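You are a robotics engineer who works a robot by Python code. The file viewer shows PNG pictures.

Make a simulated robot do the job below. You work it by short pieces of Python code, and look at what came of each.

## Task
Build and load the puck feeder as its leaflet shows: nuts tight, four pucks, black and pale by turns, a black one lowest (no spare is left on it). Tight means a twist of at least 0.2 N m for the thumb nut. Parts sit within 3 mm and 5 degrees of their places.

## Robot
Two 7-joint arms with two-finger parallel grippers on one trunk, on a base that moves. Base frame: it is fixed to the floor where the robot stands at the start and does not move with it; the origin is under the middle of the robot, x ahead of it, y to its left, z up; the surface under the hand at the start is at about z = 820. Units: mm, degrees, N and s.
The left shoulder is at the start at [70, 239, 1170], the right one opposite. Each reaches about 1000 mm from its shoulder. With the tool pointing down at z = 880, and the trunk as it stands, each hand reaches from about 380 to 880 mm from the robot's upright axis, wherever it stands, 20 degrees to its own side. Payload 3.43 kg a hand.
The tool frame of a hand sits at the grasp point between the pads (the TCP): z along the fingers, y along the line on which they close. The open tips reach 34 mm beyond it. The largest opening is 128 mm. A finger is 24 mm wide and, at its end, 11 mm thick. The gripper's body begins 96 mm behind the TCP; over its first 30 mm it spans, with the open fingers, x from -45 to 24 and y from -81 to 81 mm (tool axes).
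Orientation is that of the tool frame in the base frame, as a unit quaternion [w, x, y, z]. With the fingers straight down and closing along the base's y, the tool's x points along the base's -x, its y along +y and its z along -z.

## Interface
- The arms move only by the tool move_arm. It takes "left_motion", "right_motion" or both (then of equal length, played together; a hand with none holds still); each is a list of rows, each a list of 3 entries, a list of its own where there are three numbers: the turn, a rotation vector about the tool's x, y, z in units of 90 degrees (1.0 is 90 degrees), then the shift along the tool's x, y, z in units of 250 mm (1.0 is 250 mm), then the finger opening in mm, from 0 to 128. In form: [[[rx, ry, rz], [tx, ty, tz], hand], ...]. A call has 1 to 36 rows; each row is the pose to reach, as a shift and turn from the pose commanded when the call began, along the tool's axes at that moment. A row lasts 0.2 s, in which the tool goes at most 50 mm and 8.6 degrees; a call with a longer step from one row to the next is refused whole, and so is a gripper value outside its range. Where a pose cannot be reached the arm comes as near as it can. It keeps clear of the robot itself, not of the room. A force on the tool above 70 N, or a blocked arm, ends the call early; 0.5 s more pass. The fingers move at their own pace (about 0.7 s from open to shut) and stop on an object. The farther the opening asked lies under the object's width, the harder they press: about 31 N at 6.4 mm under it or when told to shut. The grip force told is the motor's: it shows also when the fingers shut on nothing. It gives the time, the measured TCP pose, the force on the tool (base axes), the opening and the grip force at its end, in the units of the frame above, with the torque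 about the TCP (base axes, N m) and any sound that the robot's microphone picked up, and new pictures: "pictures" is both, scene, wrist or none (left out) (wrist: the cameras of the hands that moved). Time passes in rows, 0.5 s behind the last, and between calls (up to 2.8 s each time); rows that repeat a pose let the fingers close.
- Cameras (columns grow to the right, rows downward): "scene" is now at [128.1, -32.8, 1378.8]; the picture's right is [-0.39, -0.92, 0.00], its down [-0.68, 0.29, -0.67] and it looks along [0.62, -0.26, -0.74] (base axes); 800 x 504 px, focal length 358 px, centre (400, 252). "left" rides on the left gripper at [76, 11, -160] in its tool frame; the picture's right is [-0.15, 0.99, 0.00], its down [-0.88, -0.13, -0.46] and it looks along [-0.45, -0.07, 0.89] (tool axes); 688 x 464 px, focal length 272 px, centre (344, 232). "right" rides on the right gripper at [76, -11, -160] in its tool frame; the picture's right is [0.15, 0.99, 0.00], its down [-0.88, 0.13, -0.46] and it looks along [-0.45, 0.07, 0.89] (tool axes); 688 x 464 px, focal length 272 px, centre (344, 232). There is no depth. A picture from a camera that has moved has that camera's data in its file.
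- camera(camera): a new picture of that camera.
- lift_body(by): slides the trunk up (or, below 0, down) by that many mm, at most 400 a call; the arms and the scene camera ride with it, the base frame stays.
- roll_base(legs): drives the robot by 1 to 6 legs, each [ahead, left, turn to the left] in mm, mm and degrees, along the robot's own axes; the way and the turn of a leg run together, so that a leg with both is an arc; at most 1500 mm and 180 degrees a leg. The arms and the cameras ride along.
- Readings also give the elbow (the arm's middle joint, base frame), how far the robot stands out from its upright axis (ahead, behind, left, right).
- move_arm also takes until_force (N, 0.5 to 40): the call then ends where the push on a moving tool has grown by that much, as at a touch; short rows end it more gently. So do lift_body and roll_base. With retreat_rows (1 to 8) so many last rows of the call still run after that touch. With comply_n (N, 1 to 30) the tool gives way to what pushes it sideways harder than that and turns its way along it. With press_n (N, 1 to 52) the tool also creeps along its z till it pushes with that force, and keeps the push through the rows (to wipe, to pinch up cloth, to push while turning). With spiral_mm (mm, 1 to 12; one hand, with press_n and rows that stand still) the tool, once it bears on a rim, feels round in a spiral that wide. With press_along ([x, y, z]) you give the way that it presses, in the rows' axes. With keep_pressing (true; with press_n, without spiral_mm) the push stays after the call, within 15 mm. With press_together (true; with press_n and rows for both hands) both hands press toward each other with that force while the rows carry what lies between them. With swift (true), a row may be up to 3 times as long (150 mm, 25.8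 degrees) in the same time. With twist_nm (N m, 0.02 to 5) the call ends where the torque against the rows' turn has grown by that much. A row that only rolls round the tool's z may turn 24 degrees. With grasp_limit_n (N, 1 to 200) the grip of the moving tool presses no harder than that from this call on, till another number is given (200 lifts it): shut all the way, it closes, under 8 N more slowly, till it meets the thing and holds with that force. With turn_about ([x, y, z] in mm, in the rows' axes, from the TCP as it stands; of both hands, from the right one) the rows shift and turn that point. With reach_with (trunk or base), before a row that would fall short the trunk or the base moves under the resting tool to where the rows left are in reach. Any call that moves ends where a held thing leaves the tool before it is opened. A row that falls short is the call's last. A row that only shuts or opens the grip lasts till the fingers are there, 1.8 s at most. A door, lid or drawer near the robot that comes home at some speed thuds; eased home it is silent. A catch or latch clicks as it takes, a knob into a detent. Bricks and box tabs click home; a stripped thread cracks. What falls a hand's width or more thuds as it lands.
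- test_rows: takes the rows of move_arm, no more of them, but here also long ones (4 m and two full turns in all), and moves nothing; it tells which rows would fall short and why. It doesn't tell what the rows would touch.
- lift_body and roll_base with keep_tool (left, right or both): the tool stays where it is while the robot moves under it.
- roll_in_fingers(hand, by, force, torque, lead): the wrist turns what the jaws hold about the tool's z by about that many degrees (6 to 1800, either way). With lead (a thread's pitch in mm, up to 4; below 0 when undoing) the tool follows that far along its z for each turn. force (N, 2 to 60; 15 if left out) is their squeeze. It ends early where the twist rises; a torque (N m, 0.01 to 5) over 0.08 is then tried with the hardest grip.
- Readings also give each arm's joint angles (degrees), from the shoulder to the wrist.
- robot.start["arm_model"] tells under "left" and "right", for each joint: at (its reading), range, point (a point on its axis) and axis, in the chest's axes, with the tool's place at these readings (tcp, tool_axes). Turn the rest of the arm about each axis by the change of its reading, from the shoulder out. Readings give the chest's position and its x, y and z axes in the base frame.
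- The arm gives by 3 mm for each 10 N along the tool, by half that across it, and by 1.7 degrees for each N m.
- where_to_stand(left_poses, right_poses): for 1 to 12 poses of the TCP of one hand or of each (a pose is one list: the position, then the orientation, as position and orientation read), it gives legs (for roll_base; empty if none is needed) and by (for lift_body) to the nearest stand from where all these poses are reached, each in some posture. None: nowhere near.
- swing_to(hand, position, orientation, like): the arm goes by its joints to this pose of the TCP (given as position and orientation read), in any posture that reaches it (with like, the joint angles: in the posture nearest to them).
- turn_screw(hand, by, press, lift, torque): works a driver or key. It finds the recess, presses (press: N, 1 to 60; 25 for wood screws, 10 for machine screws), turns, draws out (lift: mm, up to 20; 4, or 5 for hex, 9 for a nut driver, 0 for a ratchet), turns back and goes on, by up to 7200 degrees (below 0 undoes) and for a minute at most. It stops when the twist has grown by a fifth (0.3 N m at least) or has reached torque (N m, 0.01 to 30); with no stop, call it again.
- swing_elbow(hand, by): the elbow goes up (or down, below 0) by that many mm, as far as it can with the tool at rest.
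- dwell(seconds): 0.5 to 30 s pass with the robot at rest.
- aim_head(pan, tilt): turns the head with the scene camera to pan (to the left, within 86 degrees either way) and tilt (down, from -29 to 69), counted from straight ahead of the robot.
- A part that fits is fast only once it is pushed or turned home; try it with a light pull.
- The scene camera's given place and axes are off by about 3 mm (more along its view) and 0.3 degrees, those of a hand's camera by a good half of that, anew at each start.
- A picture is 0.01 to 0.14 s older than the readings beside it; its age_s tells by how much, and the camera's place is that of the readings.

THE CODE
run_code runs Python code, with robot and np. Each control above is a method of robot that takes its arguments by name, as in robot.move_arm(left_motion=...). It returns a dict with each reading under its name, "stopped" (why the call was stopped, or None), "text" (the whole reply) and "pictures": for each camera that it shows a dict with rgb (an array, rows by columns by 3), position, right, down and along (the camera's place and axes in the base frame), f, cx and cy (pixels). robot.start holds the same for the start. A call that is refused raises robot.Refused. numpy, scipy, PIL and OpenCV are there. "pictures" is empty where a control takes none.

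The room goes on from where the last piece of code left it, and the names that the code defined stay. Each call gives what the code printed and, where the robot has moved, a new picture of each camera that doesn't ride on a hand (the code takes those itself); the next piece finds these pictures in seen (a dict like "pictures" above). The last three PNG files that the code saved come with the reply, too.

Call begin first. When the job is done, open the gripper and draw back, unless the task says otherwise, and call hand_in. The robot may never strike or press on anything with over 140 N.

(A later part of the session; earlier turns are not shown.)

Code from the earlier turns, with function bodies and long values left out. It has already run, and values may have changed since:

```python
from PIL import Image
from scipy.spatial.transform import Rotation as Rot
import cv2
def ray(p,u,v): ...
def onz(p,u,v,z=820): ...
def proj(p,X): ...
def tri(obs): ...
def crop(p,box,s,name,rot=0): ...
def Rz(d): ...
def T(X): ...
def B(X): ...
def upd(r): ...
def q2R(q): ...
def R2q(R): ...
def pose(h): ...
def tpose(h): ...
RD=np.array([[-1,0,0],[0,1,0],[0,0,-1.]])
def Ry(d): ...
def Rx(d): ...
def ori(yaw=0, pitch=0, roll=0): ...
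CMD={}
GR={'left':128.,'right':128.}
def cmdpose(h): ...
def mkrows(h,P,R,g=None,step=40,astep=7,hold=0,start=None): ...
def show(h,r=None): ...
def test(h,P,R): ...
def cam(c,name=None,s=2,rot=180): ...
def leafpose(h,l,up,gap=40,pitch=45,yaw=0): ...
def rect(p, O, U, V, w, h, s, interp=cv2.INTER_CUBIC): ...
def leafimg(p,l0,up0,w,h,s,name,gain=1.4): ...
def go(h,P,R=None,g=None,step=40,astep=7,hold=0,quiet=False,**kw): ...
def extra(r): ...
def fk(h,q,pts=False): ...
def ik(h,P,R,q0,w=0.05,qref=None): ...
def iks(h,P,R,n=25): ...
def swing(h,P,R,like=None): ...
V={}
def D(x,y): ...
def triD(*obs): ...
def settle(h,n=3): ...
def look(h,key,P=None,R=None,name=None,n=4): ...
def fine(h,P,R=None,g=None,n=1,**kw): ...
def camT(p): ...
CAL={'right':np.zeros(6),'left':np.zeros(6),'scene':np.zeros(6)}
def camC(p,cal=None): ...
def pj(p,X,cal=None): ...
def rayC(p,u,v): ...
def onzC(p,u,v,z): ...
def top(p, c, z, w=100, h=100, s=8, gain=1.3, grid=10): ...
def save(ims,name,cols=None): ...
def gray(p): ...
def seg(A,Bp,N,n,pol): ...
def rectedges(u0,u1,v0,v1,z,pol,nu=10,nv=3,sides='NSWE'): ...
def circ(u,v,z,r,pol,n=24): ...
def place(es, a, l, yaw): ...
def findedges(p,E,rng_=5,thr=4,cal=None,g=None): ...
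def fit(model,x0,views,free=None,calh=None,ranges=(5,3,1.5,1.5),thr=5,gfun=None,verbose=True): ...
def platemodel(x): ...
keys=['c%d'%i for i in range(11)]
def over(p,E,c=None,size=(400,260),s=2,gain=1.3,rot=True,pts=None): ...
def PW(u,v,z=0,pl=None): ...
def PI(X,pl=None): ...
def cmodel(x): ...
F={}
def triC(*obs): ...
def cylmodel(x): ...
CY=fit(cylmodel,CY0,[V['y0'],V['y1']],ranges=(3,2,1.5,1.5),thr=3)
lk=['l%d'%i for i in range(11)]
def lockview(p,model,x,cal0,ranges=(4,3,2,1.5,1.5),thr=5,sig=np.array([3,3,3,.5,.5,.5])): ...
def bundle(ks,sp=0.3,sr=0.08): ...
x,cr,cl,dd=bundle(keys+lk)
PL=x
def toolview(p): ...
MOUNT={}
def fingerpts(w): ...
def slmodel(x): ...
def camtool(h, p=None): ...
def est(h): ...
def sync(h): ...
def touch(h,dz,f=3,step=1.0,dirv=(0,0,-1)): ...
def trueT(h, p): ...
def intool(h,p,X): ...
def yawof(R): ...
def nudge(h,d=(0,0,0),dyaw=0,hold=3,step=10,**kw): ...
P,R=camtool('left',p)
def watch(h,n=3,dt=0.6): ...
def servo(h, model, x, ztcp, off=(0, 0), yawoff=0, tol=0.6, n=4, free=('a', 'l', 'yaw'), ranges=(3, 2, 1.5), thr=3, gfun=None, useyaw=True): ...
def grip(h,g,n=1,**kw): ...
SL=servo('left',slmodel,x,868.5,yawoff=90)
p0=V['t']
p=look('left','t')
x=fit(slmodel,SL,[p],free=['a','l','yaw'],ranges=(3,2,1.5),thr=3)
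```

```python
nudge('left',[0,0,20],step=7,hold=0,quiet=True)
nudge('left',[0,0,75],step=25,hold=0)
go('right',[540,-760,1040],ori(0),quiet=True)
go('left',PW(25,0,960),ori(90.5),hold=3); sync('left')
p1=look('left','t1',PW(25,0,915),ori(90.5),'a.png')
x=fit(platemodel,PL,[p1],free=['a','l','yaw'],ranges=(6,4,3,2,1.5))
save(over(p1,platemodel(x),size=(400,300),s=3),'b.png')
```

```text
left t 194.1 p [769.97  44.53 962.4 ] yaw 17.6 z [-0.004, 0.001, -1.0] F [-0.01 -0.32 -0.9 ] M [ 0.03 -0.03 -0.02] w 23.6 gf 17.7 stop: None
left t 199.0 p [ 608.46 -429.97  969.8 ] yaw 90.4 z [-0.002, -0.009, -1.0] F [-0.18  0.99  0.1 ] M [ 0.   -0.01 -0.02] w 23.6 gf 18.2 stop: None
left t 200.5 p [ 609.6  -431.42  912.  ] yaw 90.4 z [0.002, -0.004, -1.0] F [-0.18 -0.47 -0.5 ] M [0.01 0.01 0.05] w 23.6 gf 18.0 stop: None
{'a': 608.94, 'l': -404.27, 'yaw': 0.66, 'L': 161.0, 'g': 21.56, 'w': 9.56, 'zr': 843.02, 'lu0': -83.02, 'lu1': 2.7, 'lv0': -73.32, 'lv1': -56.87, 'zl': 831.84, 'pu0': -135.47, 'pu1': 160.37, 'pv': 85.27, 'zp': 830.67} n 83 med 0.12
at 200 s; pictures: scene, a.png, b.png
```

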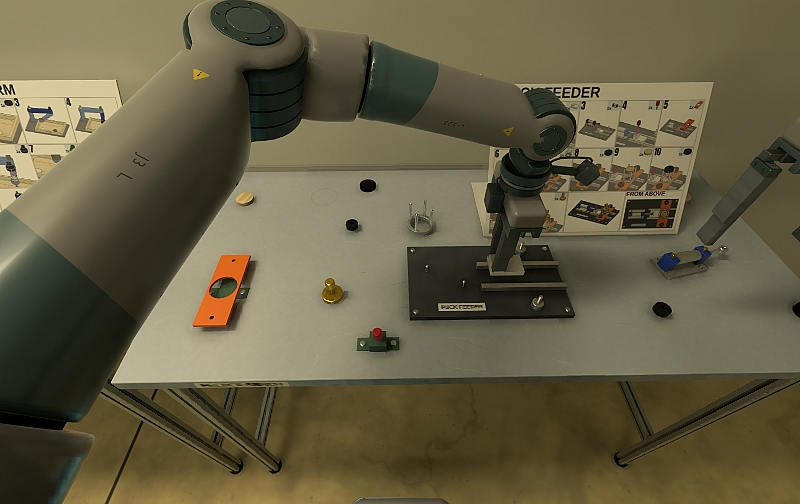

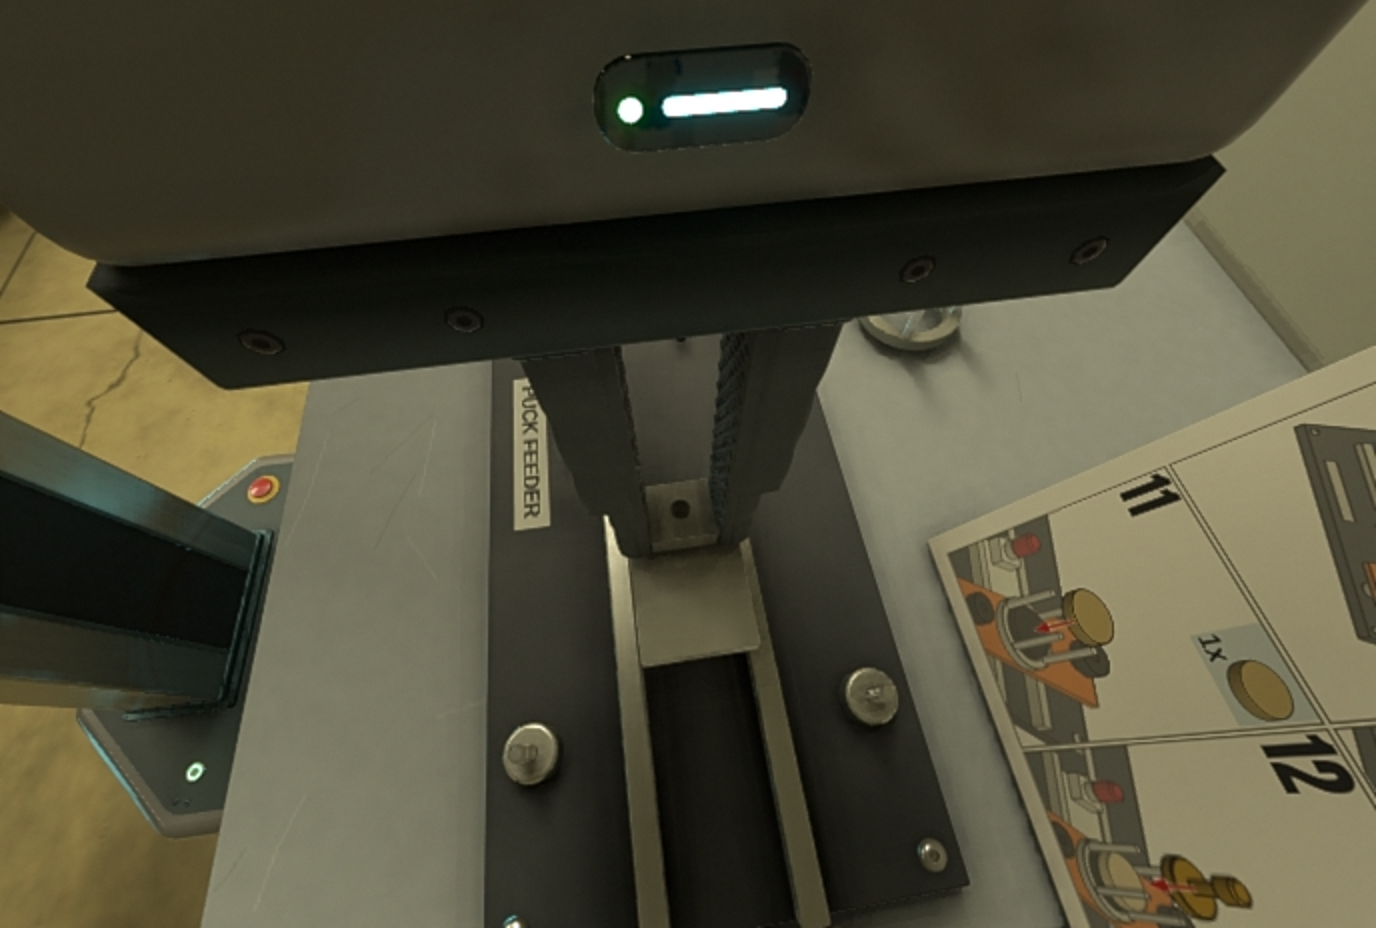

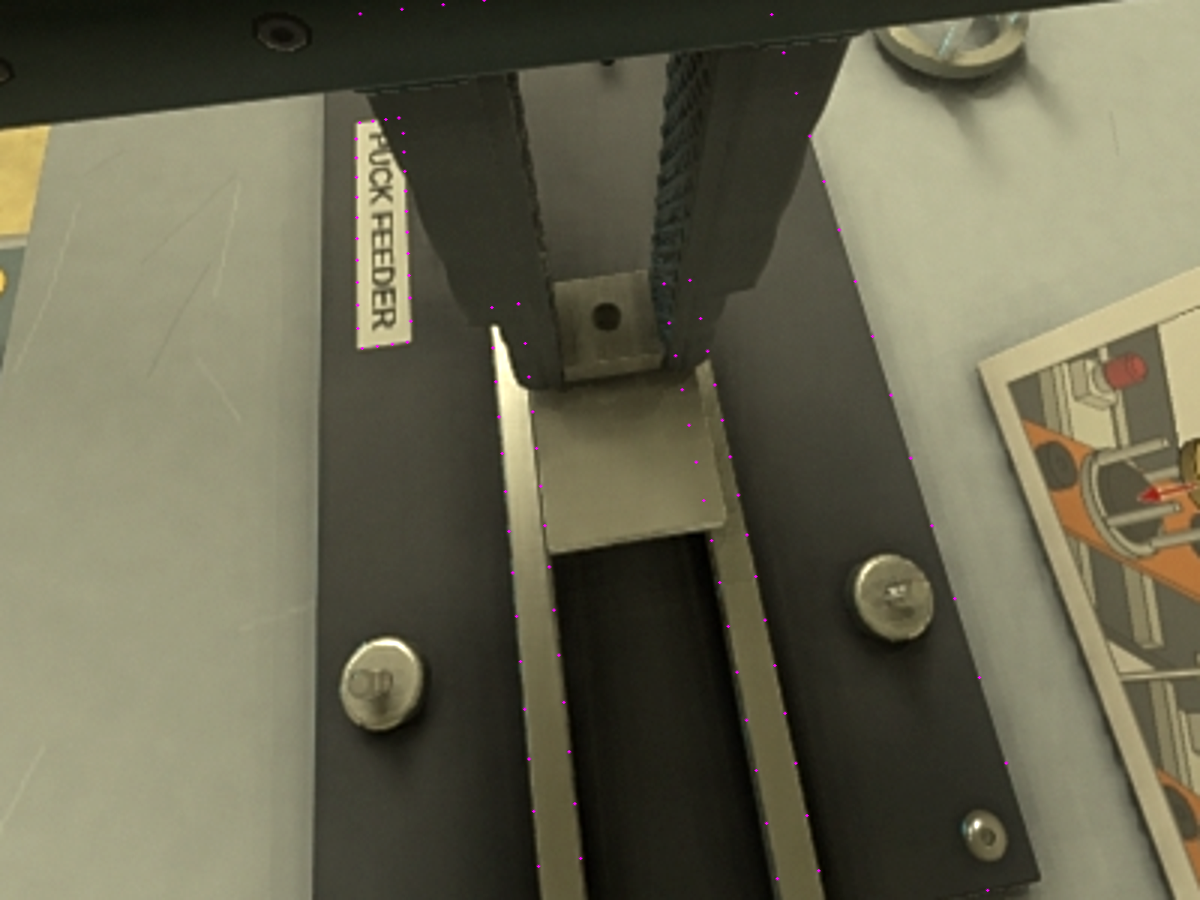

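```python
def platemodel2(x):
    es=rectedges(0,x['L'],x['g'],x['g']+x['w'],x['zr'],1,14,2,'NSW')+rectedges(0,x['L'],-x['g']-x['w'],-x['g'],x['zr'],1,14,2,'NSW')
    es+=rectedges(x['lu0'],x['lu1'],x['lv0'],x['lv1'],x['zl'],1,10,6)
    es+=rectedges(x['pu0'],x['pu1'],-x['pv'],x['pv'],x['zp'],-1,20,14,'NWES')
    es+=circ(x['su'],x['sv'],x['sz'],x['sr'],1,12)+circ(x['su'],-x['sv'],x['sz'],x['sr'],1,12)
    return place(es,x['a'],x['l'],x['yaw'])
# refit features on plate-locked views
LV=[]
for i,k in enumerate(keys+lk):
    q=dict(V[k]); q['_c']=camC(V[k],CAL[V[k]['hand']]+dd[i]); q['hand']='none'; LV.append(q)
CAL['none']=np.zeros(6)
for n,x0 in dict(d1=dict(u=-99,v=19,z=846,r=2.8),d2=dict(u=-32,v=-19,z=846,r=2.8),sF=dict(u=95.5,v=-65,z=843,r=10),sB=dict(u=95.5,v=65,z=843,r=10)).items():
    print(n,end=' ');F[n]=fit(cmodel,x0,LV,ranges=(2,1.5,1.5))
PL.update(su=(F['sF']['u']+F['sB']['u'])/2,sv=(F['sB']['v']-F['sF']['v'])/2,sz=(F['sF']['z']+F['sB']['z'])/2,sr=10.1)
def locked(p,model=None,x=None,ranges=(3,2,1.5,1.5)):
    # view whose pose is corrected on the plate
    h=p['hand']
    o,d,m=lockview(p,model or platemodel2,x or PL,CAL[h],ranges=ranges,sig=np.array([.6,.6,.6,.08,.08,.08]))
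    q=dict(p); q['_c']=camC(p,CAL[h]+d); q['hand']='none'; q['src']=h; q['nin']=int(o[2].sum()); q['dd']=d
    return q
def mountC(h):
    o,M=MOUNT[h]; c=CAL[h]; return o+M@c[:3],M@Rot.from_rotvec(np.radians(c[3:])).as_matrix()
def toolof(q):
    o,M=q['_c']; om,Mm=mountC(q['src']); R=M@Mm.T; return o-R@om,R
def handview(p):
    h=p.get('src',p['hand']); om,Mm=mountC(h); q=dict(p); q['_c']=(RD@om,RD@Mm); q['hand']='none'; return q
def withz(model):
    def m(x):
        X,Tn,N,pol=model(x); return X+[0,0,x['dz']],Tn,N,pol
    return m
IH=fit(withz(slmodel),dict(SL,a=0.3,l=0.5,yaw=-90,dz=-868.0),[handview(p1)],free=['a','l','yaw','dz'],ranges=(2,1.5,1.5),thr=2)
def align(h,ih,uv,yaw,ztcp,tol=0.4,n=5,model=None,ytol=0.3,step=5):
    # ih: part origin (a,l) and yaw in the hand view; bring it to plate place uv, yaw (relative to plate)
    for k in range(n):
        p=cam(h); p['hand']=h; q=locked(p,model); V['t']=p; V['tq']=q
        P,R=toolof(q); X=P+R@RD.T@np.array([ih['a'],ih['l'],-ih.get('below',40)])
        dy=((PL['yaw']+yaw-(yawof(R)+ih['yaw']))+180)%360-180 if yaw is not None else 0
        Rn=ori(yawof(R)+dy)
        Pn=PW(*uv,0)-Rn@RD.T@np.array([ih['a'],ih['l'],0]); Pn[2]=ztcp if ztcp else P[2]
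        print('align part uv',PI(X)[:2],'z %.2f'%P[2],'dyaw %.2f'%dy,'tilt',np.round(R[:2,2],3).tolist(),'n',q['nin'])
        if (np.abs(PI(X)[:2]-uv).max()<tol and abs(dy)<ytol and abs(Pn[2]-P[2])<1.2 and np.abs(R[:2,2]).max()<0.005) or k==n-1: break
        Pc,Rc=cmdpose(h)
        go(h,Pc+(Pn-P),Rn@R.T@Rc,step=step,hold=2,quiet=True)
    return P,R
IH['below']=45
align('left',IH,(25,0),0,895)
save(over(V['tq'],platemodel2(PL),c=PW(50,0,843),size=(200,200),s=5),'a.png')
```

```text
d1 {'u': -98.92, 'v': 19.0, 'z': 846.45, 'r': 1.74} n 393 med 0.122 
d2 {'u': -31.9, 'v': -18.77, 'z': 846.13, 'r': 2.74} n 375 med 0.25 
sF {'u': 95.32, 'v': -65.19, 'z': 842.64, 'r': 10.12} n 423 med 0.144 
sB {'u': 95.34, 'v': 65.44, 'z': 842.38, 'r': 10.11} n 382 med 0.129 
{'a': -1.6, 'l': 0.91, 'yaw': -90.13, 'zt': 842.54, 'zb': 830.75, 'hr': 3.48, 'b0': -10.82, 'b1': 10.88, 'bw': 11.86, 'w': 20.74, 'L': 48.8, 'dz': -862.19} n 48 med 0.172 
align part uv [27.85  0.63] z 911.85 dyaw 0.25 tilt [0.002, 0.0] n 122
align part uv [25.42 -1.11] z 893.77 dyaw -0.21 tilt [0.002, 0.001] n 122
align part uv [26.41 -0.06] z 894.57 dyaw -0.23 tilt [0.002, 0.001] n 121
align part uv [23.55 -0.84] z 895.06 dyaw 0.26 tilt [0.001, 0.001] n 119
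align part uv [23.63  0.23] z 895.51 dyaw 0.26 tilt [0.001, 0.002] n 118
at 205 s; pictures: scene, a.png
```

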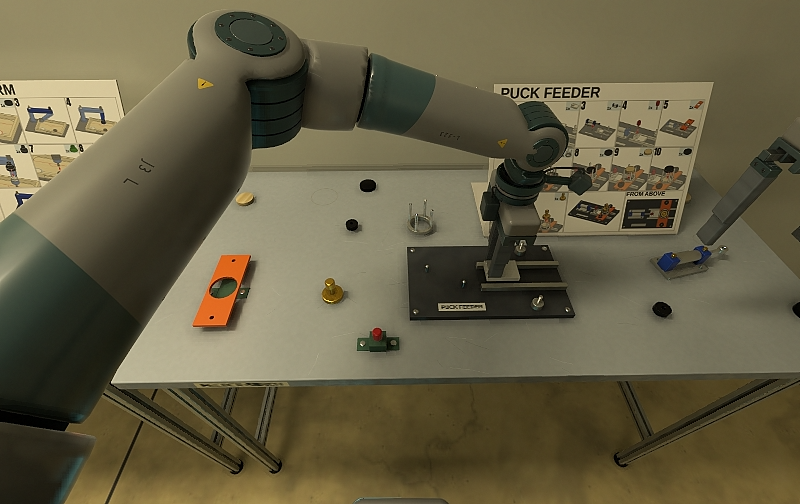

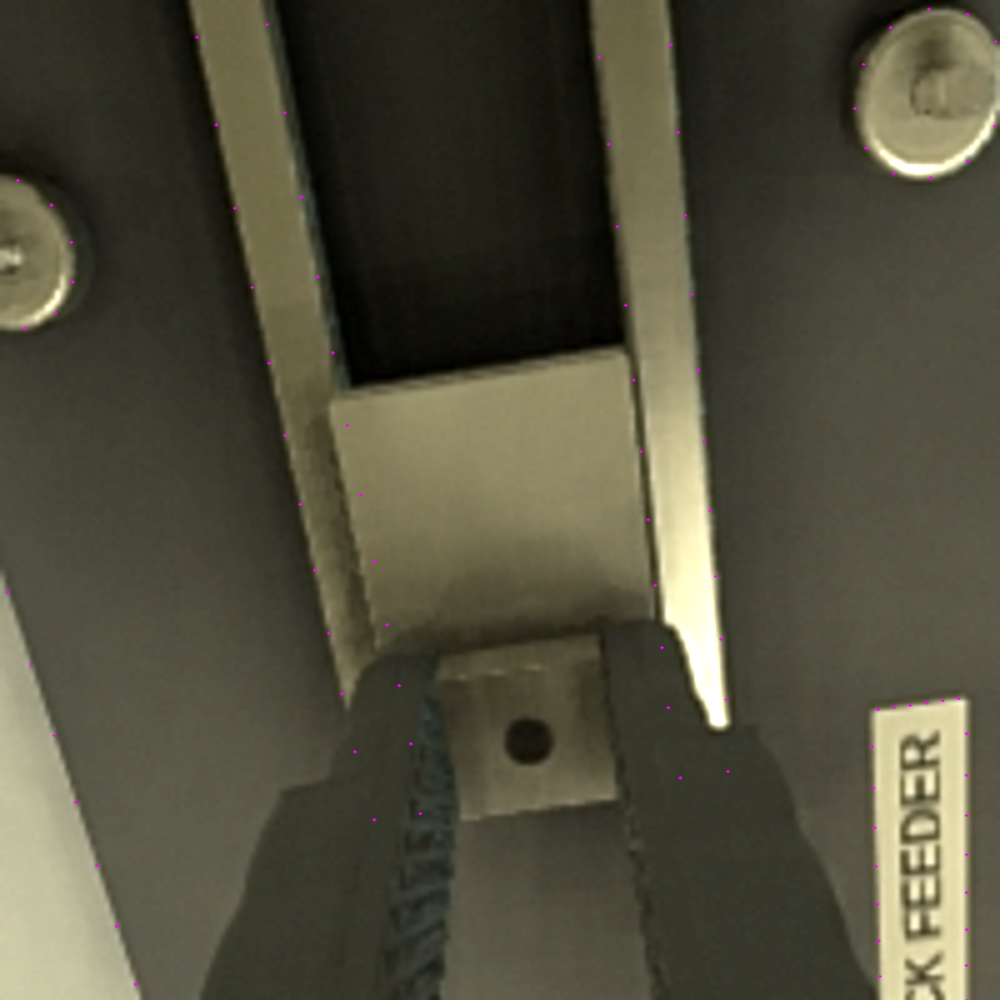

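```python
IH=fit(withz(slmodel),dict(SL,a=0.3,l=0.5,yaw=-90,dz=-867.7),[handview(V['t'])],free=['a','l','yaw'],ranges=(2,1.5,1.5),thr=2); IH['below']=45
def align(h,ih,uv,yaw,ztcp,tol=0.4,n=5,model=None,ytol=0.45,step=5,gain=0.8):
    for k in range(n):
        p=cam(h); p['hand']=h; q=locked(p,model); V['t']=p; V['tq']=q
        P,R=toolof(q); X=P+R@RD.T@np.array([ih['a'],ih['l'],-ih.get('below',40)])
        dy=((PL['yaw']+yaw-(yawof(R)+ih['yaw']))+180)%360-180 if yaw is not None else 0
        rot=abs(dy)>ytol or np.abs(R[:2,2]).max()>0.006
        Rn=ori(yawof(R)+dy) if rot else R
        Pn=PW(*uv,0)-Rn@RD.T@np.array([ih['a'],ih['l'],-ih.get('below',40)]); Pn[2]=ztcp if ztcp else P[2]
        print('align part uv',PI(X)[:2],'z %.2f'%P[2],'dyaw %.2f'%dy,'tilt',np.round(R[:2,2],3).tolist(),'n',q['nin'])
        if (np.all(np.abs(PI(X)[:2]-uv)<tol) and not rot and abs(Pn[2]-P[2])<1.2) or k==n-1: break
        Pc,Rc=cmdpose(h); d=Pn-P
        d=np.where(np.abs(d)<2,d*gain,d)
        go(h,Pc+d,Rn@R.T@Rc,step=step,hold=2,quiet=True)
    return P,R
align('left',IH,(25,0),0,894.5,tol=np.array([0.8,0.35]))
def down(h,dz,f=4,step=0.8):
    P,R=cmdpose(h); rows=mkrows(h,P+[0,0,-dz],R,None,step,7,2)
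    r=upd(robot.move_arm(**{h+'_motion':rows},until_force=f))
    if r['stopped']: sync(h)
    else: CMD[h]=(P+[0,0,-dz],R)
    show(h); return r
r=down('left',9,4)
align('left',IH,(25,0),0,None,n=1)
```

```text
{'a': 0.66, 'l': 0.46, 'yaw': -89.73, 'zt': 842.54, 'zb': 830.75, 'hr': 3.48, 'b0': -10.82, 'b1': 10.88, 'bw': 11.86, 'w': 20.74, 'L': 48.8, 'dz': -867.7} n 36 med 0.111 
align part uv [21.37  0.67] z 895.51 dyaw -0.14 tilt [0.001, 0.001] n 118
align part uv [25.33  0.45] z 895.37 dyaw -0.14 tilt [0.001, 0.002] n 123
align part uv [25.21  0.65] z 893.54 dyaw -0.13 tilt [0.001, 0.002] n 116
align part uv [25.3  -0.34] z 894.39 dyaw -0.11 tilt [0.001, 0.002] n 123
left t 209.8 p [ 608.31 -431.26  883.9 ] yaw 90.4 z [-0.002, 0.001, -1.0] F [ 0.18 -0.26 -0.9 ] M [0.03 0.01 0.05] w 23.6 gf 17.9 stop: None
align part uv [25.74 -0.73] z 883.88 dyaw -0.13 tilt [0.001, 0.002] n 112
at 210 s; pictures: scene
```

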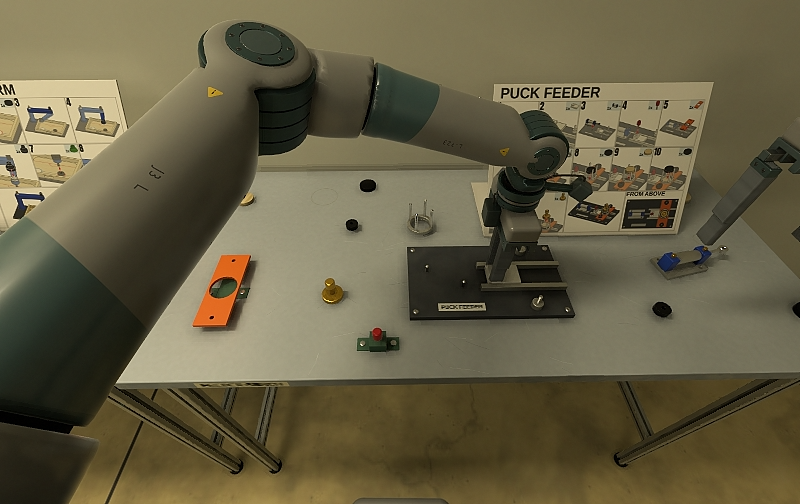

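```python
align('left',IH,(24.9,0),0,882,tol=np.array([0.5,0.5]),n=3)
r=down('left',8,4,0.6)
align('left',IH,(24.9,0),0,None,n=1)
def over(p,E,c=None,size=(400,260),s=2,gain=1.3,rot=True):
    X=E[0] if isinstance(E,tuple) else np.array(E,float)
    uv=pj(p,X)
    cc=uv.mean(0) if c is None else pj(p,c)
    x0,y0=int(cc[0]-size[0]/2),int(cc[1]-size[1]/2)
    im=np.array(Image.fromarray(p['rgb']).crop((x0,y0,x0+size[0],y0+size[1])).resize((size[0]*s,size[1]*s),Image.BICUBIC))
    im=np.clip(im*gain,0,255).astype('u1').copy()
    for u,v in uv:
        if abs(u)<2000 and abs(v)<2000: cv2.circle(im,(int(round(((u-x0)*s-.5)*16)),int(round(((v-y0)*s-.5)*16))),16,(255,0,255),-1,cv2.LINE_AA,4)
    return np.ascontiguousarray(im[::-1,::-1]) if rot and p['rgb'].shape[1]==688 else im
save(over(V['tq'],platemodel2(PL),c=PW(50,0,843),size=(200,200),s=4),'a.png')
```

```text
align part uv [25.74 -0.74] z 883.88 dyaw -0.13 tilt [0.001, 0.002] n 112
align part uv [24.63  0.38] z 882.56 dyaw -0.16 tilt [0.001, 0.002] n 107
left t 213.6 p [ 608.23 -430.98  879.1 ] yaw 90.4 z [0.001, -0.006, -1.0] F [0. 0. 1.] M [-0.06  0.    0.  ] w 23.6 gf 18.3 stop: stopped in row 13 (left hand): the force on the tool changed by as much as was asked; the commanded pose now lies on the row's line, as far along as the tool got
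align part uv [25.22  0.1 ] z 879.34 dyaw -0.15 tilt [0.001, -0.003] n 112
at 214 s; pictures: scene, a.png
```

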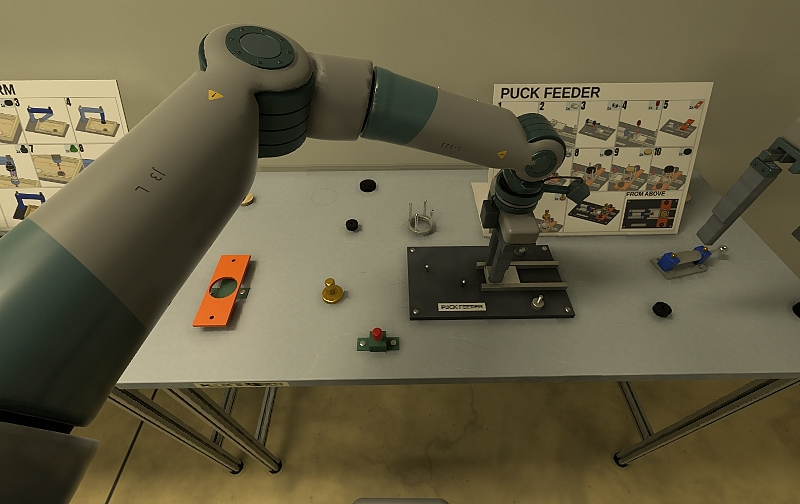

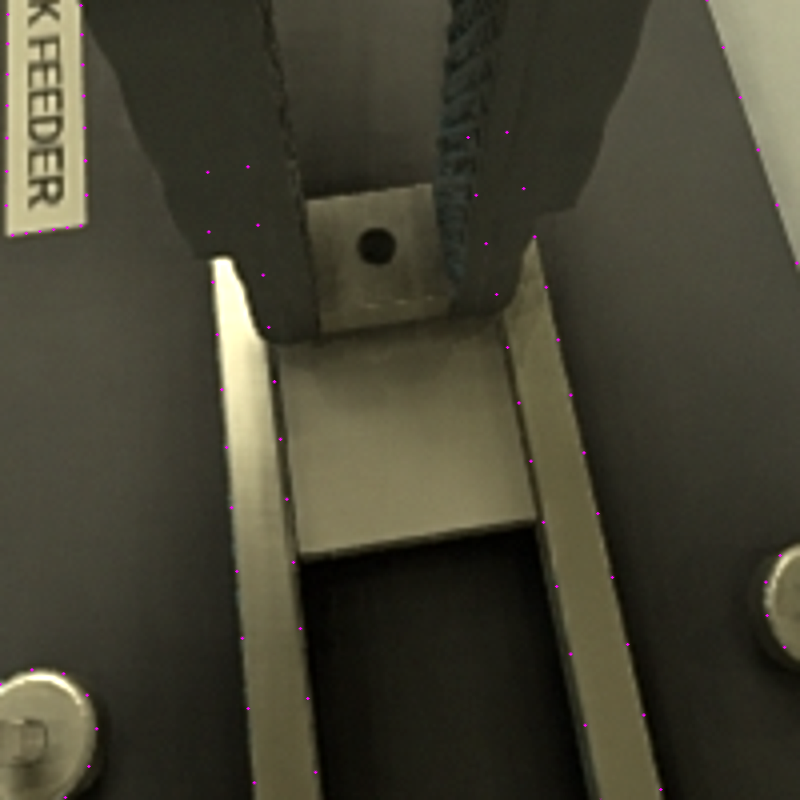

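```python
grip('left',33,3)
nudge('left',[0,0,20],step=5,hold=0,quiet=True)
nudge('left',[0,0,25],step=20,hold=2,g=100)
p=look('left','t'); q=locked(p)
SP=fit(slmodel,dict(SL,a=PW(25,0)[0],l=PW(25,0)[1],yaw=0.5,zt=854.3,zb=842.5),[q],free=['a','l','yaw'],ranges=(2,1.5,1.5),thr=3); print(PI([SP['a'],SP['l'],0]))
save(over(q,slmodel(SP),size=(200,200),s=4),'a.png')
go('left',[560,-150,1000],ori(60))
go('left',[560,-100,1000],ori(0),quiet=True)
sync('right')
go('right',[CY['a'],CY['l'],950],ori(103.3),g=56,hold=3); sync('right')
p=look('right','y2',[CY['a'],CY['l'],925],ori(103.3),'b.png')
```

```text
left t 214.5 p [ 608.32 -430.95  879.  ] yaw 90.4 z [-0.002, -0.003, -1.0] F [ 0.73 -0.73  0.3 ] M [-0.01  0.02 -0.01] w 32.6 gf 0.1 stop: None
left t 216.9 p [ 609.93 -431.12  924.6 ] yaw 90.4 z [-0.004, -0.002, -1.0] F [ 0.23  0.27 -0.3 ] M [-0.02 -0.02  0.  ] w 99.5 gf 0.1 stop: None
left t 216.9 p [ 609.93 -431.12  924.6 ] yaw 90.4 z [-0.004, -0.002, -1.0] F [ 0.23  0.27 -0.3 ] M [-0.02 -0.02  0.  ] w 99.5 gf 0.1 stop: None
{'a': 608.96, 'l': -429.79, 'yaw': 0.35, 'zt': 854.3, 'zb': 842.5, 'hr': 3.48, 'b0': -10.82, 'b1': 10.88, 'bw': 11.86, 'w': 20.74, 'L': 48.8} n 48 med 0.247 
[25.19  0.11  0.  ]
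left t 219.1 p [ 557.59 -150.67 1000.  ] yaw 60.2 z [-0.001, -0.006, -1.0] F [ 0.54 -0.06  0.5 ] M [-0.03 -0.01  0.02] w 99.5 gf 0.1 stop: None
right t 225.0 p [ 645.44 -813.7   951.5 ] yaw 103.5 z [0.004, 0.002, -1.0] F [-0.41  0.72  0.6 ] M [ 0.03 -0.03  0.02] w 56.2 gf 0.1 stop: None
right t 226.8 p [ 644.08 -814.4   923.5 ] yaw 103.4 z [0.003, 0.001, -1.0] F [0.33 0.3  0.5 ] M [-0.04 -0.01  0.03] w 56.2 gf 0.0 stop: None
at 227 s; pictures: scene, a.png, b.png
```

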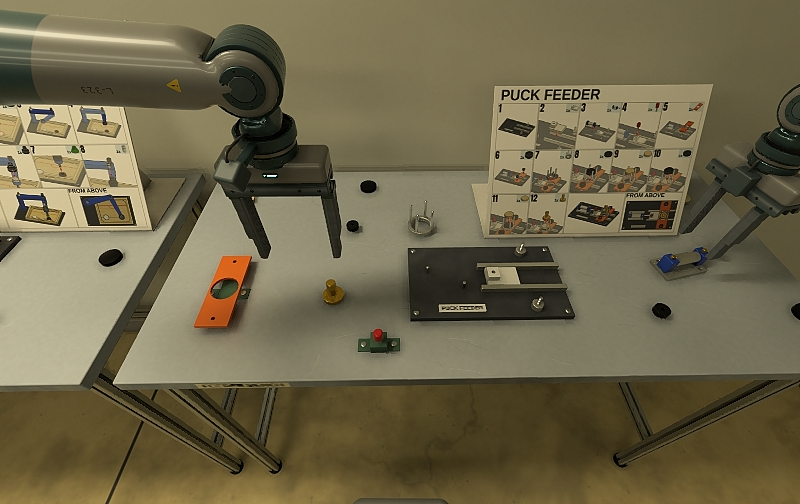

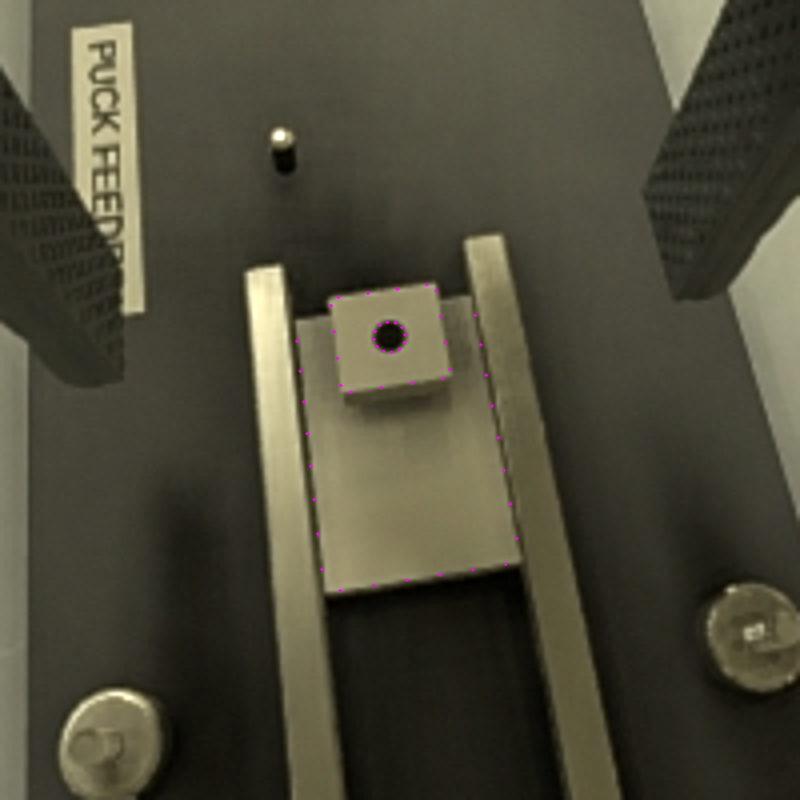

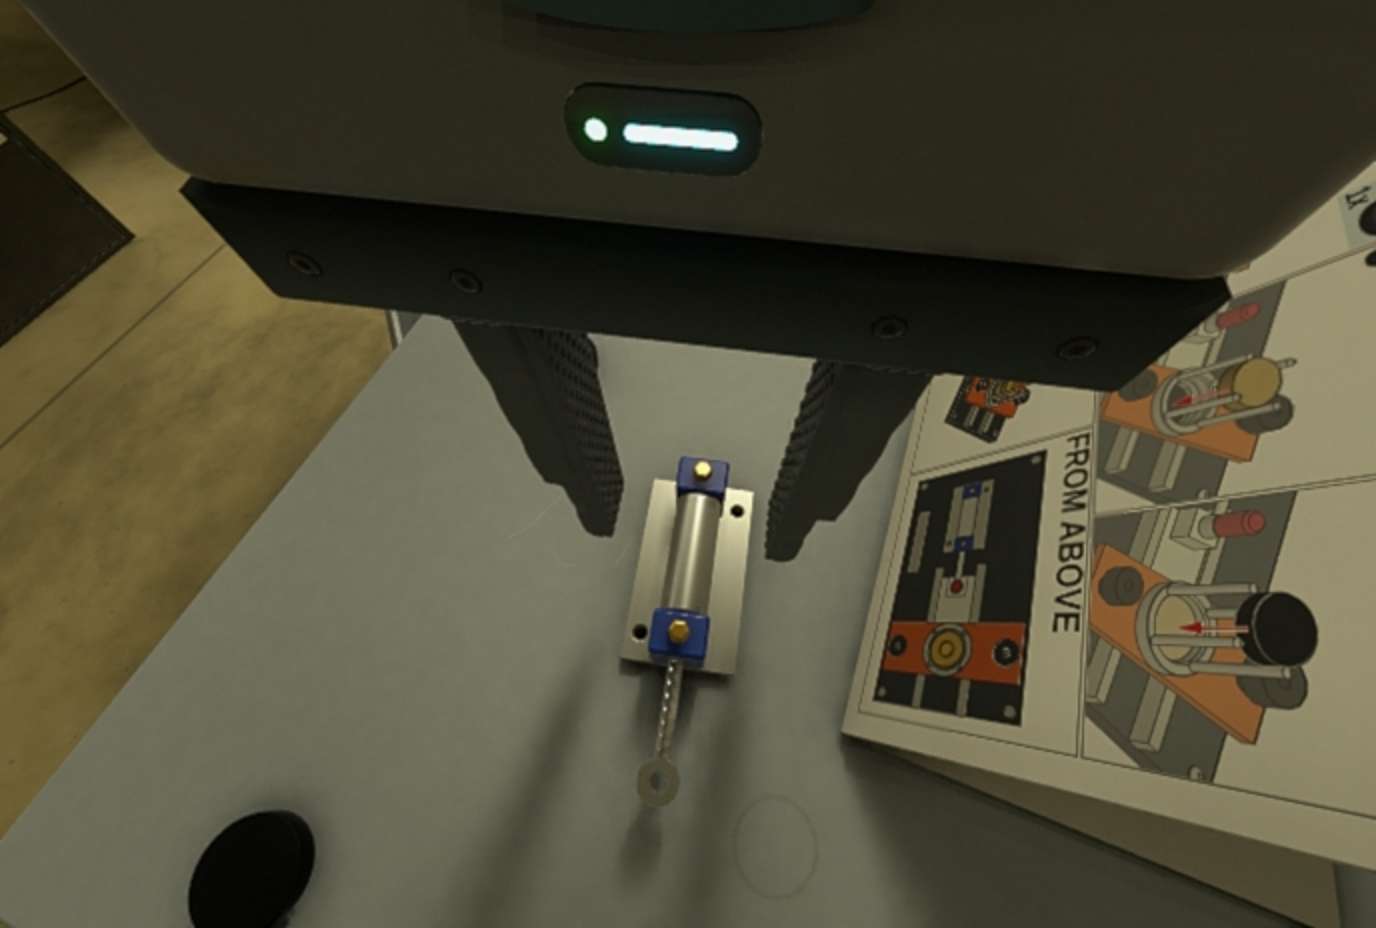

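```python
CY=fit(cylmodel,CY,[V['y0'],V['y1'],V['y2']],ranges=(3,2,1.5,1.5),thr=3)
CY=servo('right',cylmodel,CY,905,yawoff=90,tol=1.5,n=2)
CY=servo('right',cylmodel,CY,870,yawoff=90,tol=0.9,n=3)
save(over(V['t'],cylmodel(CY),size=(220,240),s=4),'a.png')
```

```text
{'a': 645.66, 'l': -815.04, 'yaw': 13.49, 'hu': 32.97, 'hv': 19.06, 'hr': 3.1, 'zb': 827.6, 'bu': 45.33, 'bv': 26.06, 'eu': 89.64, 'ze': 850.19, 'er': 7.91, 'ei': 3.2} n 204 med 0.218 
servo [ 645.72 -814.82   13.51] d [  0.19  -1.38 -19.28] dyaw 0.10 tilt [0.004, 0.003]
servo [ 644.7  -813.8    13.48] d [-1.85  1.3  -0.16] dyaw 0.04 tilt [-0.008, -0.004]
servo [ 644.7  -813.82   13.47] d [ -1.84   1.27 -35.16] dyaw 0.03 tilt [-0.008, -0.004]
servo [ 645.1  -814.17   13.55] d [ 0.54 -0.14  1.06] dyaw 0.09 tilt [0.001, -0.004]
servo [ 645.53 -815.09   13.5 ] d [-0.04 -0.32  1.71] dyaw 0.08 tilt [0.001, 0.006]
at 230 s; pictures: scene, a.png
```

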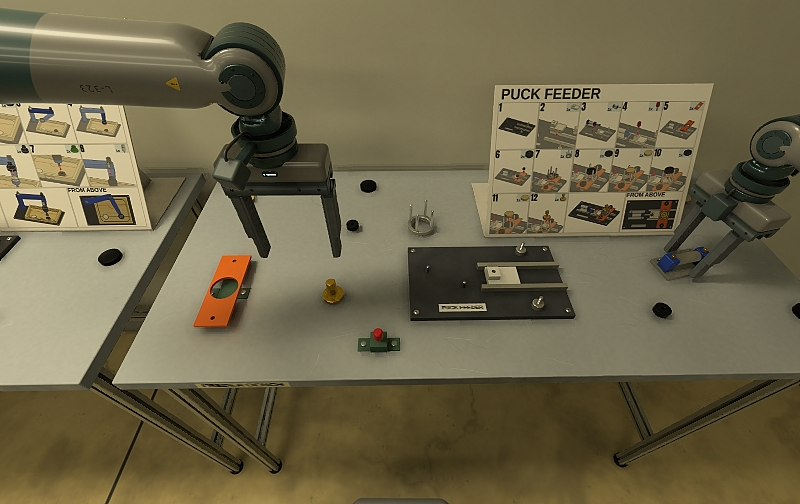

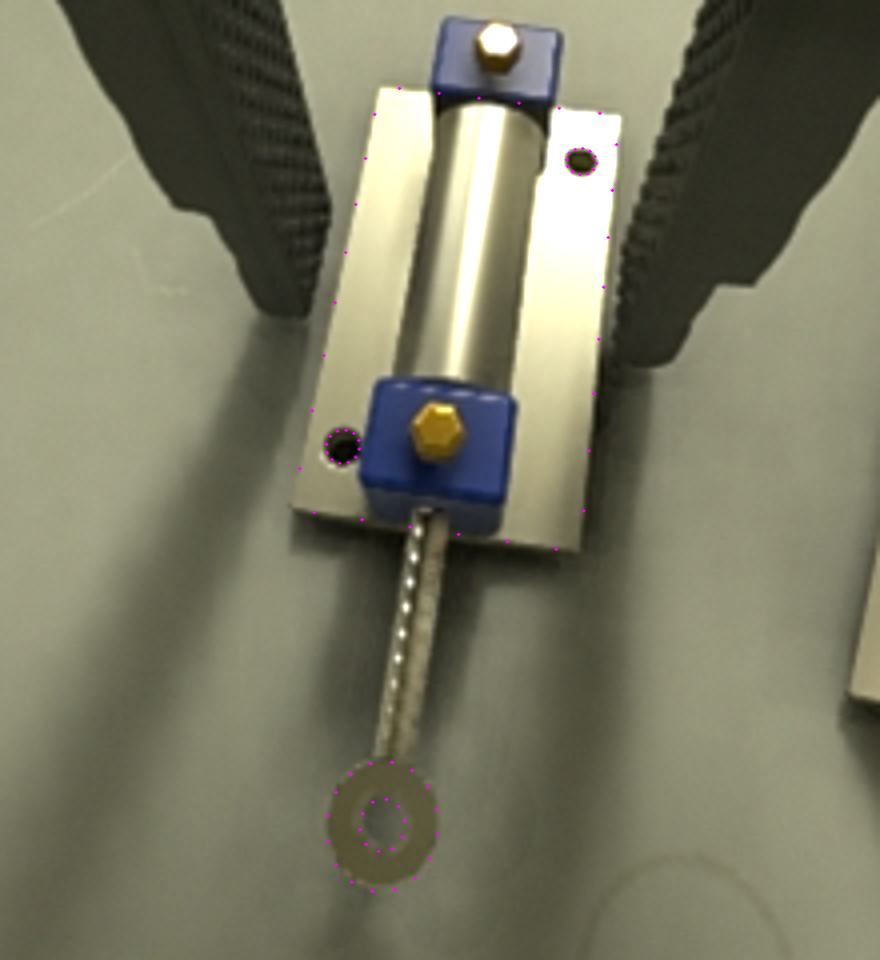

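```python
pa=V['t']
CY=fit(cylmodel,dict(CY,ze=852.5),[V['y0'],V['y1'],V['y2'],pa],ranges=(2,1.5,1.5),thr=3)
grip('right',0,5,grasp_limit_n=30)
p=look('right','t'); Pg,Rg=est('right'); print(Pg)
IH0=fit(withz(cylmodel),dict(CY,a=0,l=0,yaw=-90,dz=-Pg[2]),[handview(p)],free=['a','l','yaw'],ranges=(3,2,1.5,1.5),thr=3)
nudge('right',[0,0,15],step=4,hold=0,quiet=True)
nudge('right',[-20,0,60],step=20,hold=3)
p2=look('right','t')
IH=fit(withz(cylmodel),IH0,[handview(p2)],free=['a','l','yaw'],ranges=(3,2,1.5,1.5),thr=3)
save([over(handview(q),withz(cylmodel)(IH0),size=(160,240),s=4) for q in (p,p2)],'a.png')
```

```text
{'a': 645.62, 'l': -815.21, 'yaw': 13.51, 'hu': 32.86, 'hv': 19.04, 'hr': 3.2, 'zb': 827.92, 'bu': 45.2, 'bv': 26.02, 'eu': 89.37, 'ze': 850.57, 'er': 7.81, 'ei': 3.09} n 273 med 0.197 
right t 231.8 p [ 645.7  -815.71  868.4 ] yaw 103.4 z [-0.003, 0.006, -1.0] F [-0.68 -0.92 -0.3 ] M [-0.05  0.04 -0.03] w 19.9 gf 30.9 stop: None
right t 231.8 p [ 645.7  -815.71  868.4 ] yaw 103.4 z [-0.003, 0.006, -1.0] F [-0.68 -0.92 -0.3 ] M [-0.05  0.04 -0.03] w 19.9 gf 30.9 stop: None
[ 645.75 -814.73  868.75]
{'a': -0.18, 'l': 0.47, 'yaw': -89.83, 'hu': 32.86, 'hv': 19.04, 'hr': 3.2, 'zb': 827.92, 'bu': 45.2, 'bv': 26.02, 'eu': 89.37, 'ze': 850.57, 'er': 7.81, 'ei': 3.09, 'dz': -868.75} n 45 med 0.417 
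right t 234.4 p [ 623.8  -817.64  947.5 ] yaw 103.4 z [-0.003, 0.006, -1.0] F [ 0.44  1.37 -2.5 ] M [ 0.   -0.01  0.  ] w 19.9 gf 30.9 stop: None
right t 234.4 p [ 623.8  -817.64  947.5 ] yaw 103.4 z [-0.003, 0.006, -1.0] F [ 0.44  1.37 -2.5 ] M [ 0.   -0.01  0.  ] w 19.9 gf 30.9 stop: None
{'a': -0.4, 'l': 0.14, 'yaw': -90.32, 'hu': 32.86, 'hv': 19.04, 'hr': 3.2, 'zb': 827.92, 'bu': 45.2, 'bv': 26.02, 'eu': 89.37, 'ze': 850.57, 'er': 7.81, 'ei': 3.09, 'dz': -868.75} n 33 med 0.318
at 234 s; pictures: scene, a.png
```

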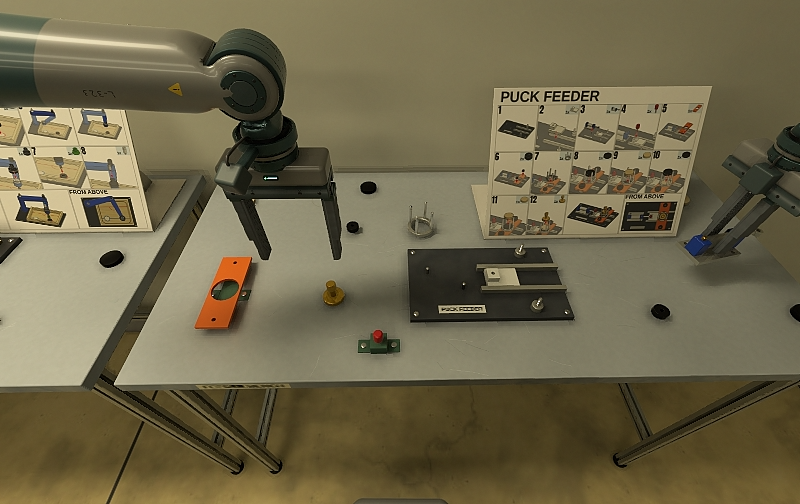

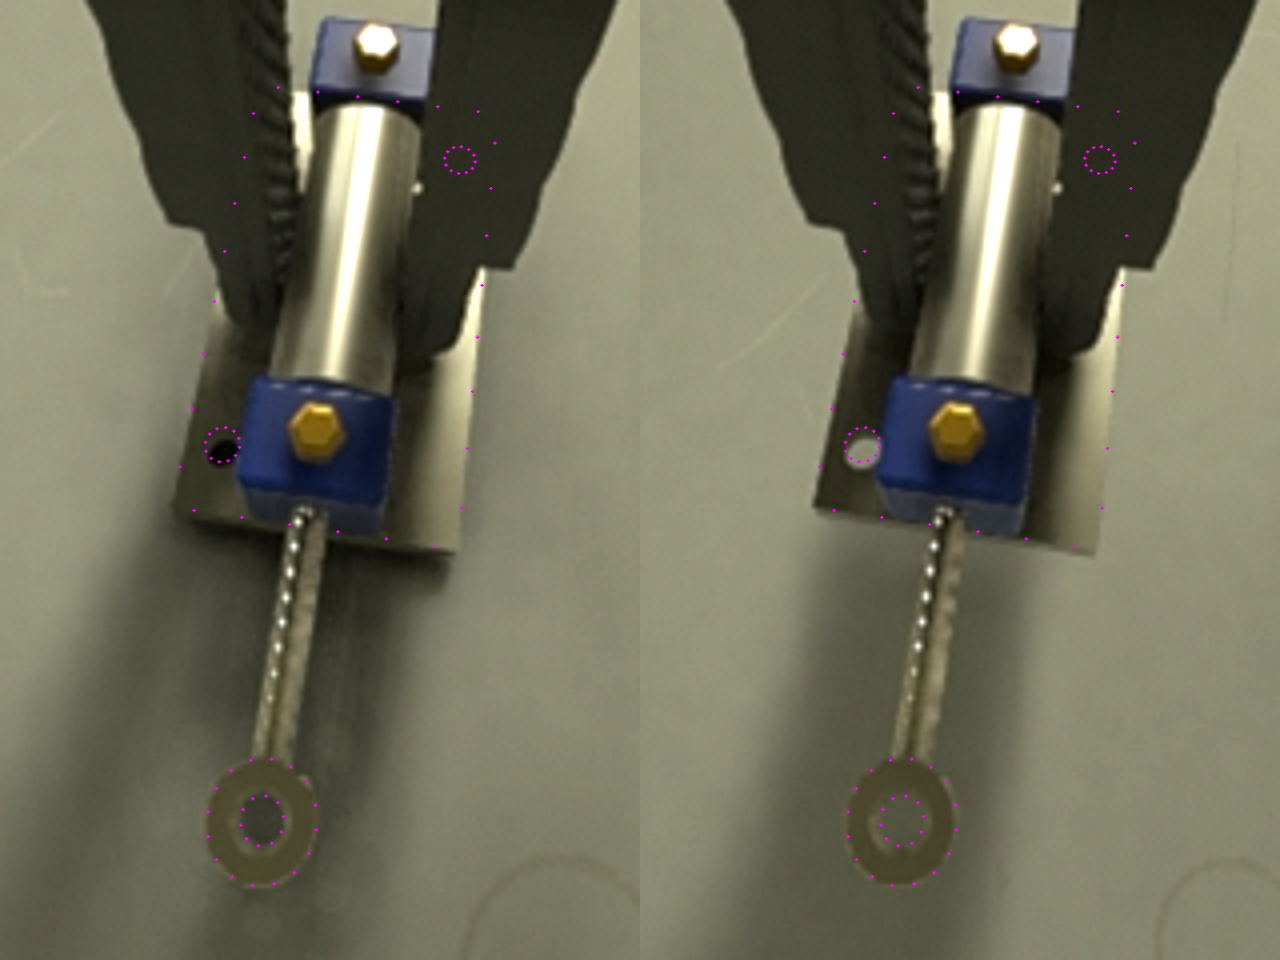

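```python
IH=dict(IH0,a=-0.5,l=0.3,yaw=-90.0,below=45)
go('right',PW(-65.4,0,955),ori(90.5),hold=2); sync('right')
go('right',PW(-65.4,0,915),ori(90.5),step=15,hold=2,quiet=True)
align('right',IH,(-65.4,0.1),0,902,tol=0.35,n=6)
dw=np.array([PW(F[k]['u'],F[k]['v'],z) for k in ('d1','d2') for z in (832,839,846)])
save([over(V['tq'],platemodel2(PL),c=PW(-30,0,850),size=(240,240),s=3),over(V['tq'],dw,c=PW(-30,0,850),size=(120,120),s=6)],'a.png')
```

```text
right t 238.2 p [ 609.82 -337.82  951.5 ] yaw 90.3 z [-0.005, -0.004, -1.0] F [-0.52 -0.36 -1.6 ] M [-0.02 -0.02 -0.01] w 19.9 gf 30.4 stop: None
align part uv [-64.67  -1.79] z 914.97 dyaw 0.14 tilt [0.001, 0.003] n 87
align part uv [-64.81   0.69] z 902.48 dyaw 0.14 tilt [0.004, 0.003] n 86
align part uv [-65.92  -0.27] z 902.80 dyaw 0.16 tilt [0.003, 0.003] n 85
align part uv [-65.98  -0.25] z 902.25 dyaw 0.16 tilt [0.002, 0.003] n 86
align part uv [-65.3  -0.3] z 901.69 dyaw 0.13 tilt [0.003, 0.004] n 86
align part uv [-64.58   0.81] z 902.17 dyaw 0.14 tilt [0.002, 0.003] n 83
at 243 s; pictures: scene, a.png
```

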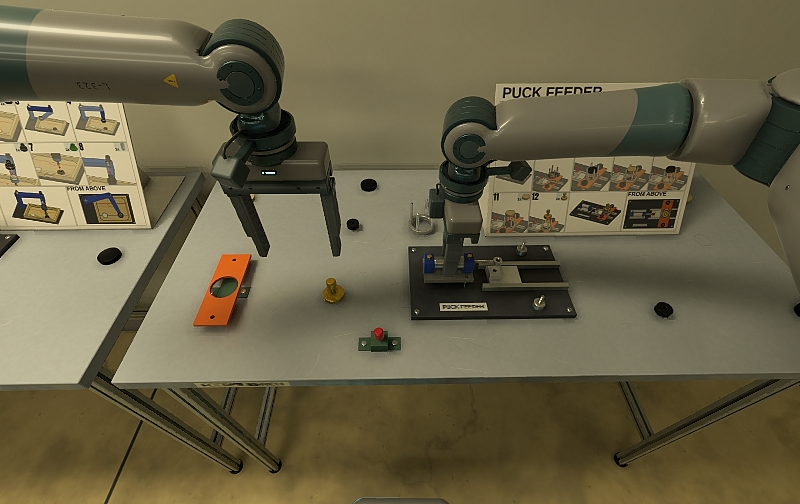

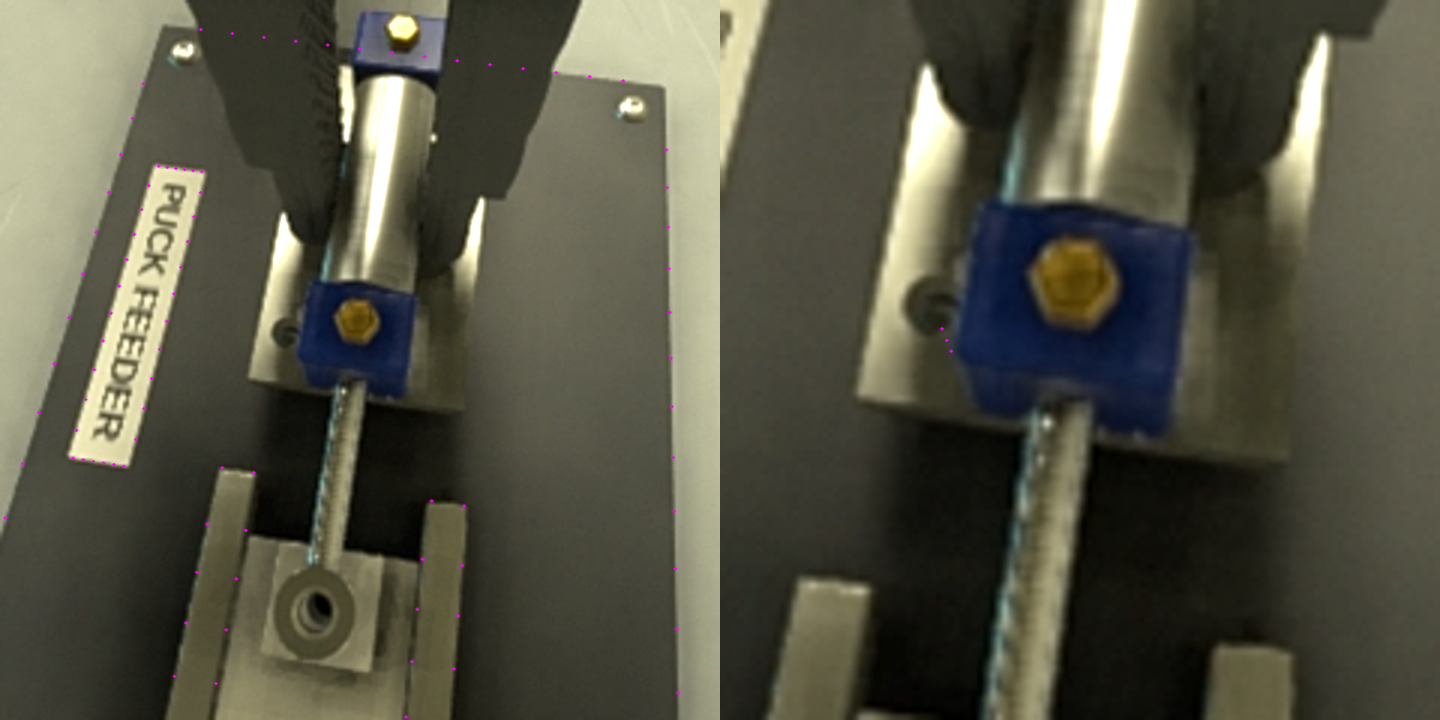

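```python
Pc,Rc=cmdpose('right'); go('right',Pc+Rz(-90)@np.array([-0.5,-0.4,-2.5]),Rc,step=1,hold=2,quiet=True)
align('right',IH,(-65.4,0.1),0,None,n=1)
r=down('right',10,5,0.7)
align('right',IH,(-65.4,0.1),0,None,n=1)
save([over(V['tq'],dw,c=PW(-30,0,850),size=(200,200),s=4)],'a.png')
```

```text
align part uv [-64.96   0.96] z 899.44 dyaw 0.16 tilt [0.002, 0.003] n 83
right t 247.8 p [ 608.65 -339.92  889.5 ] yaw 90.5 z [-0.002, 0.001, -1.0] F [ 0.5  -1.42 -1.7 ] M [-0.07  0.01  0.04] w 19.9 gf 31.2 stop: None
align part uv [-65.65   0.76] z 889.76 dyaw 0.05 tilt [-0.0, -0.001] n 83
at 248 s; pictures: scene, a.png
```

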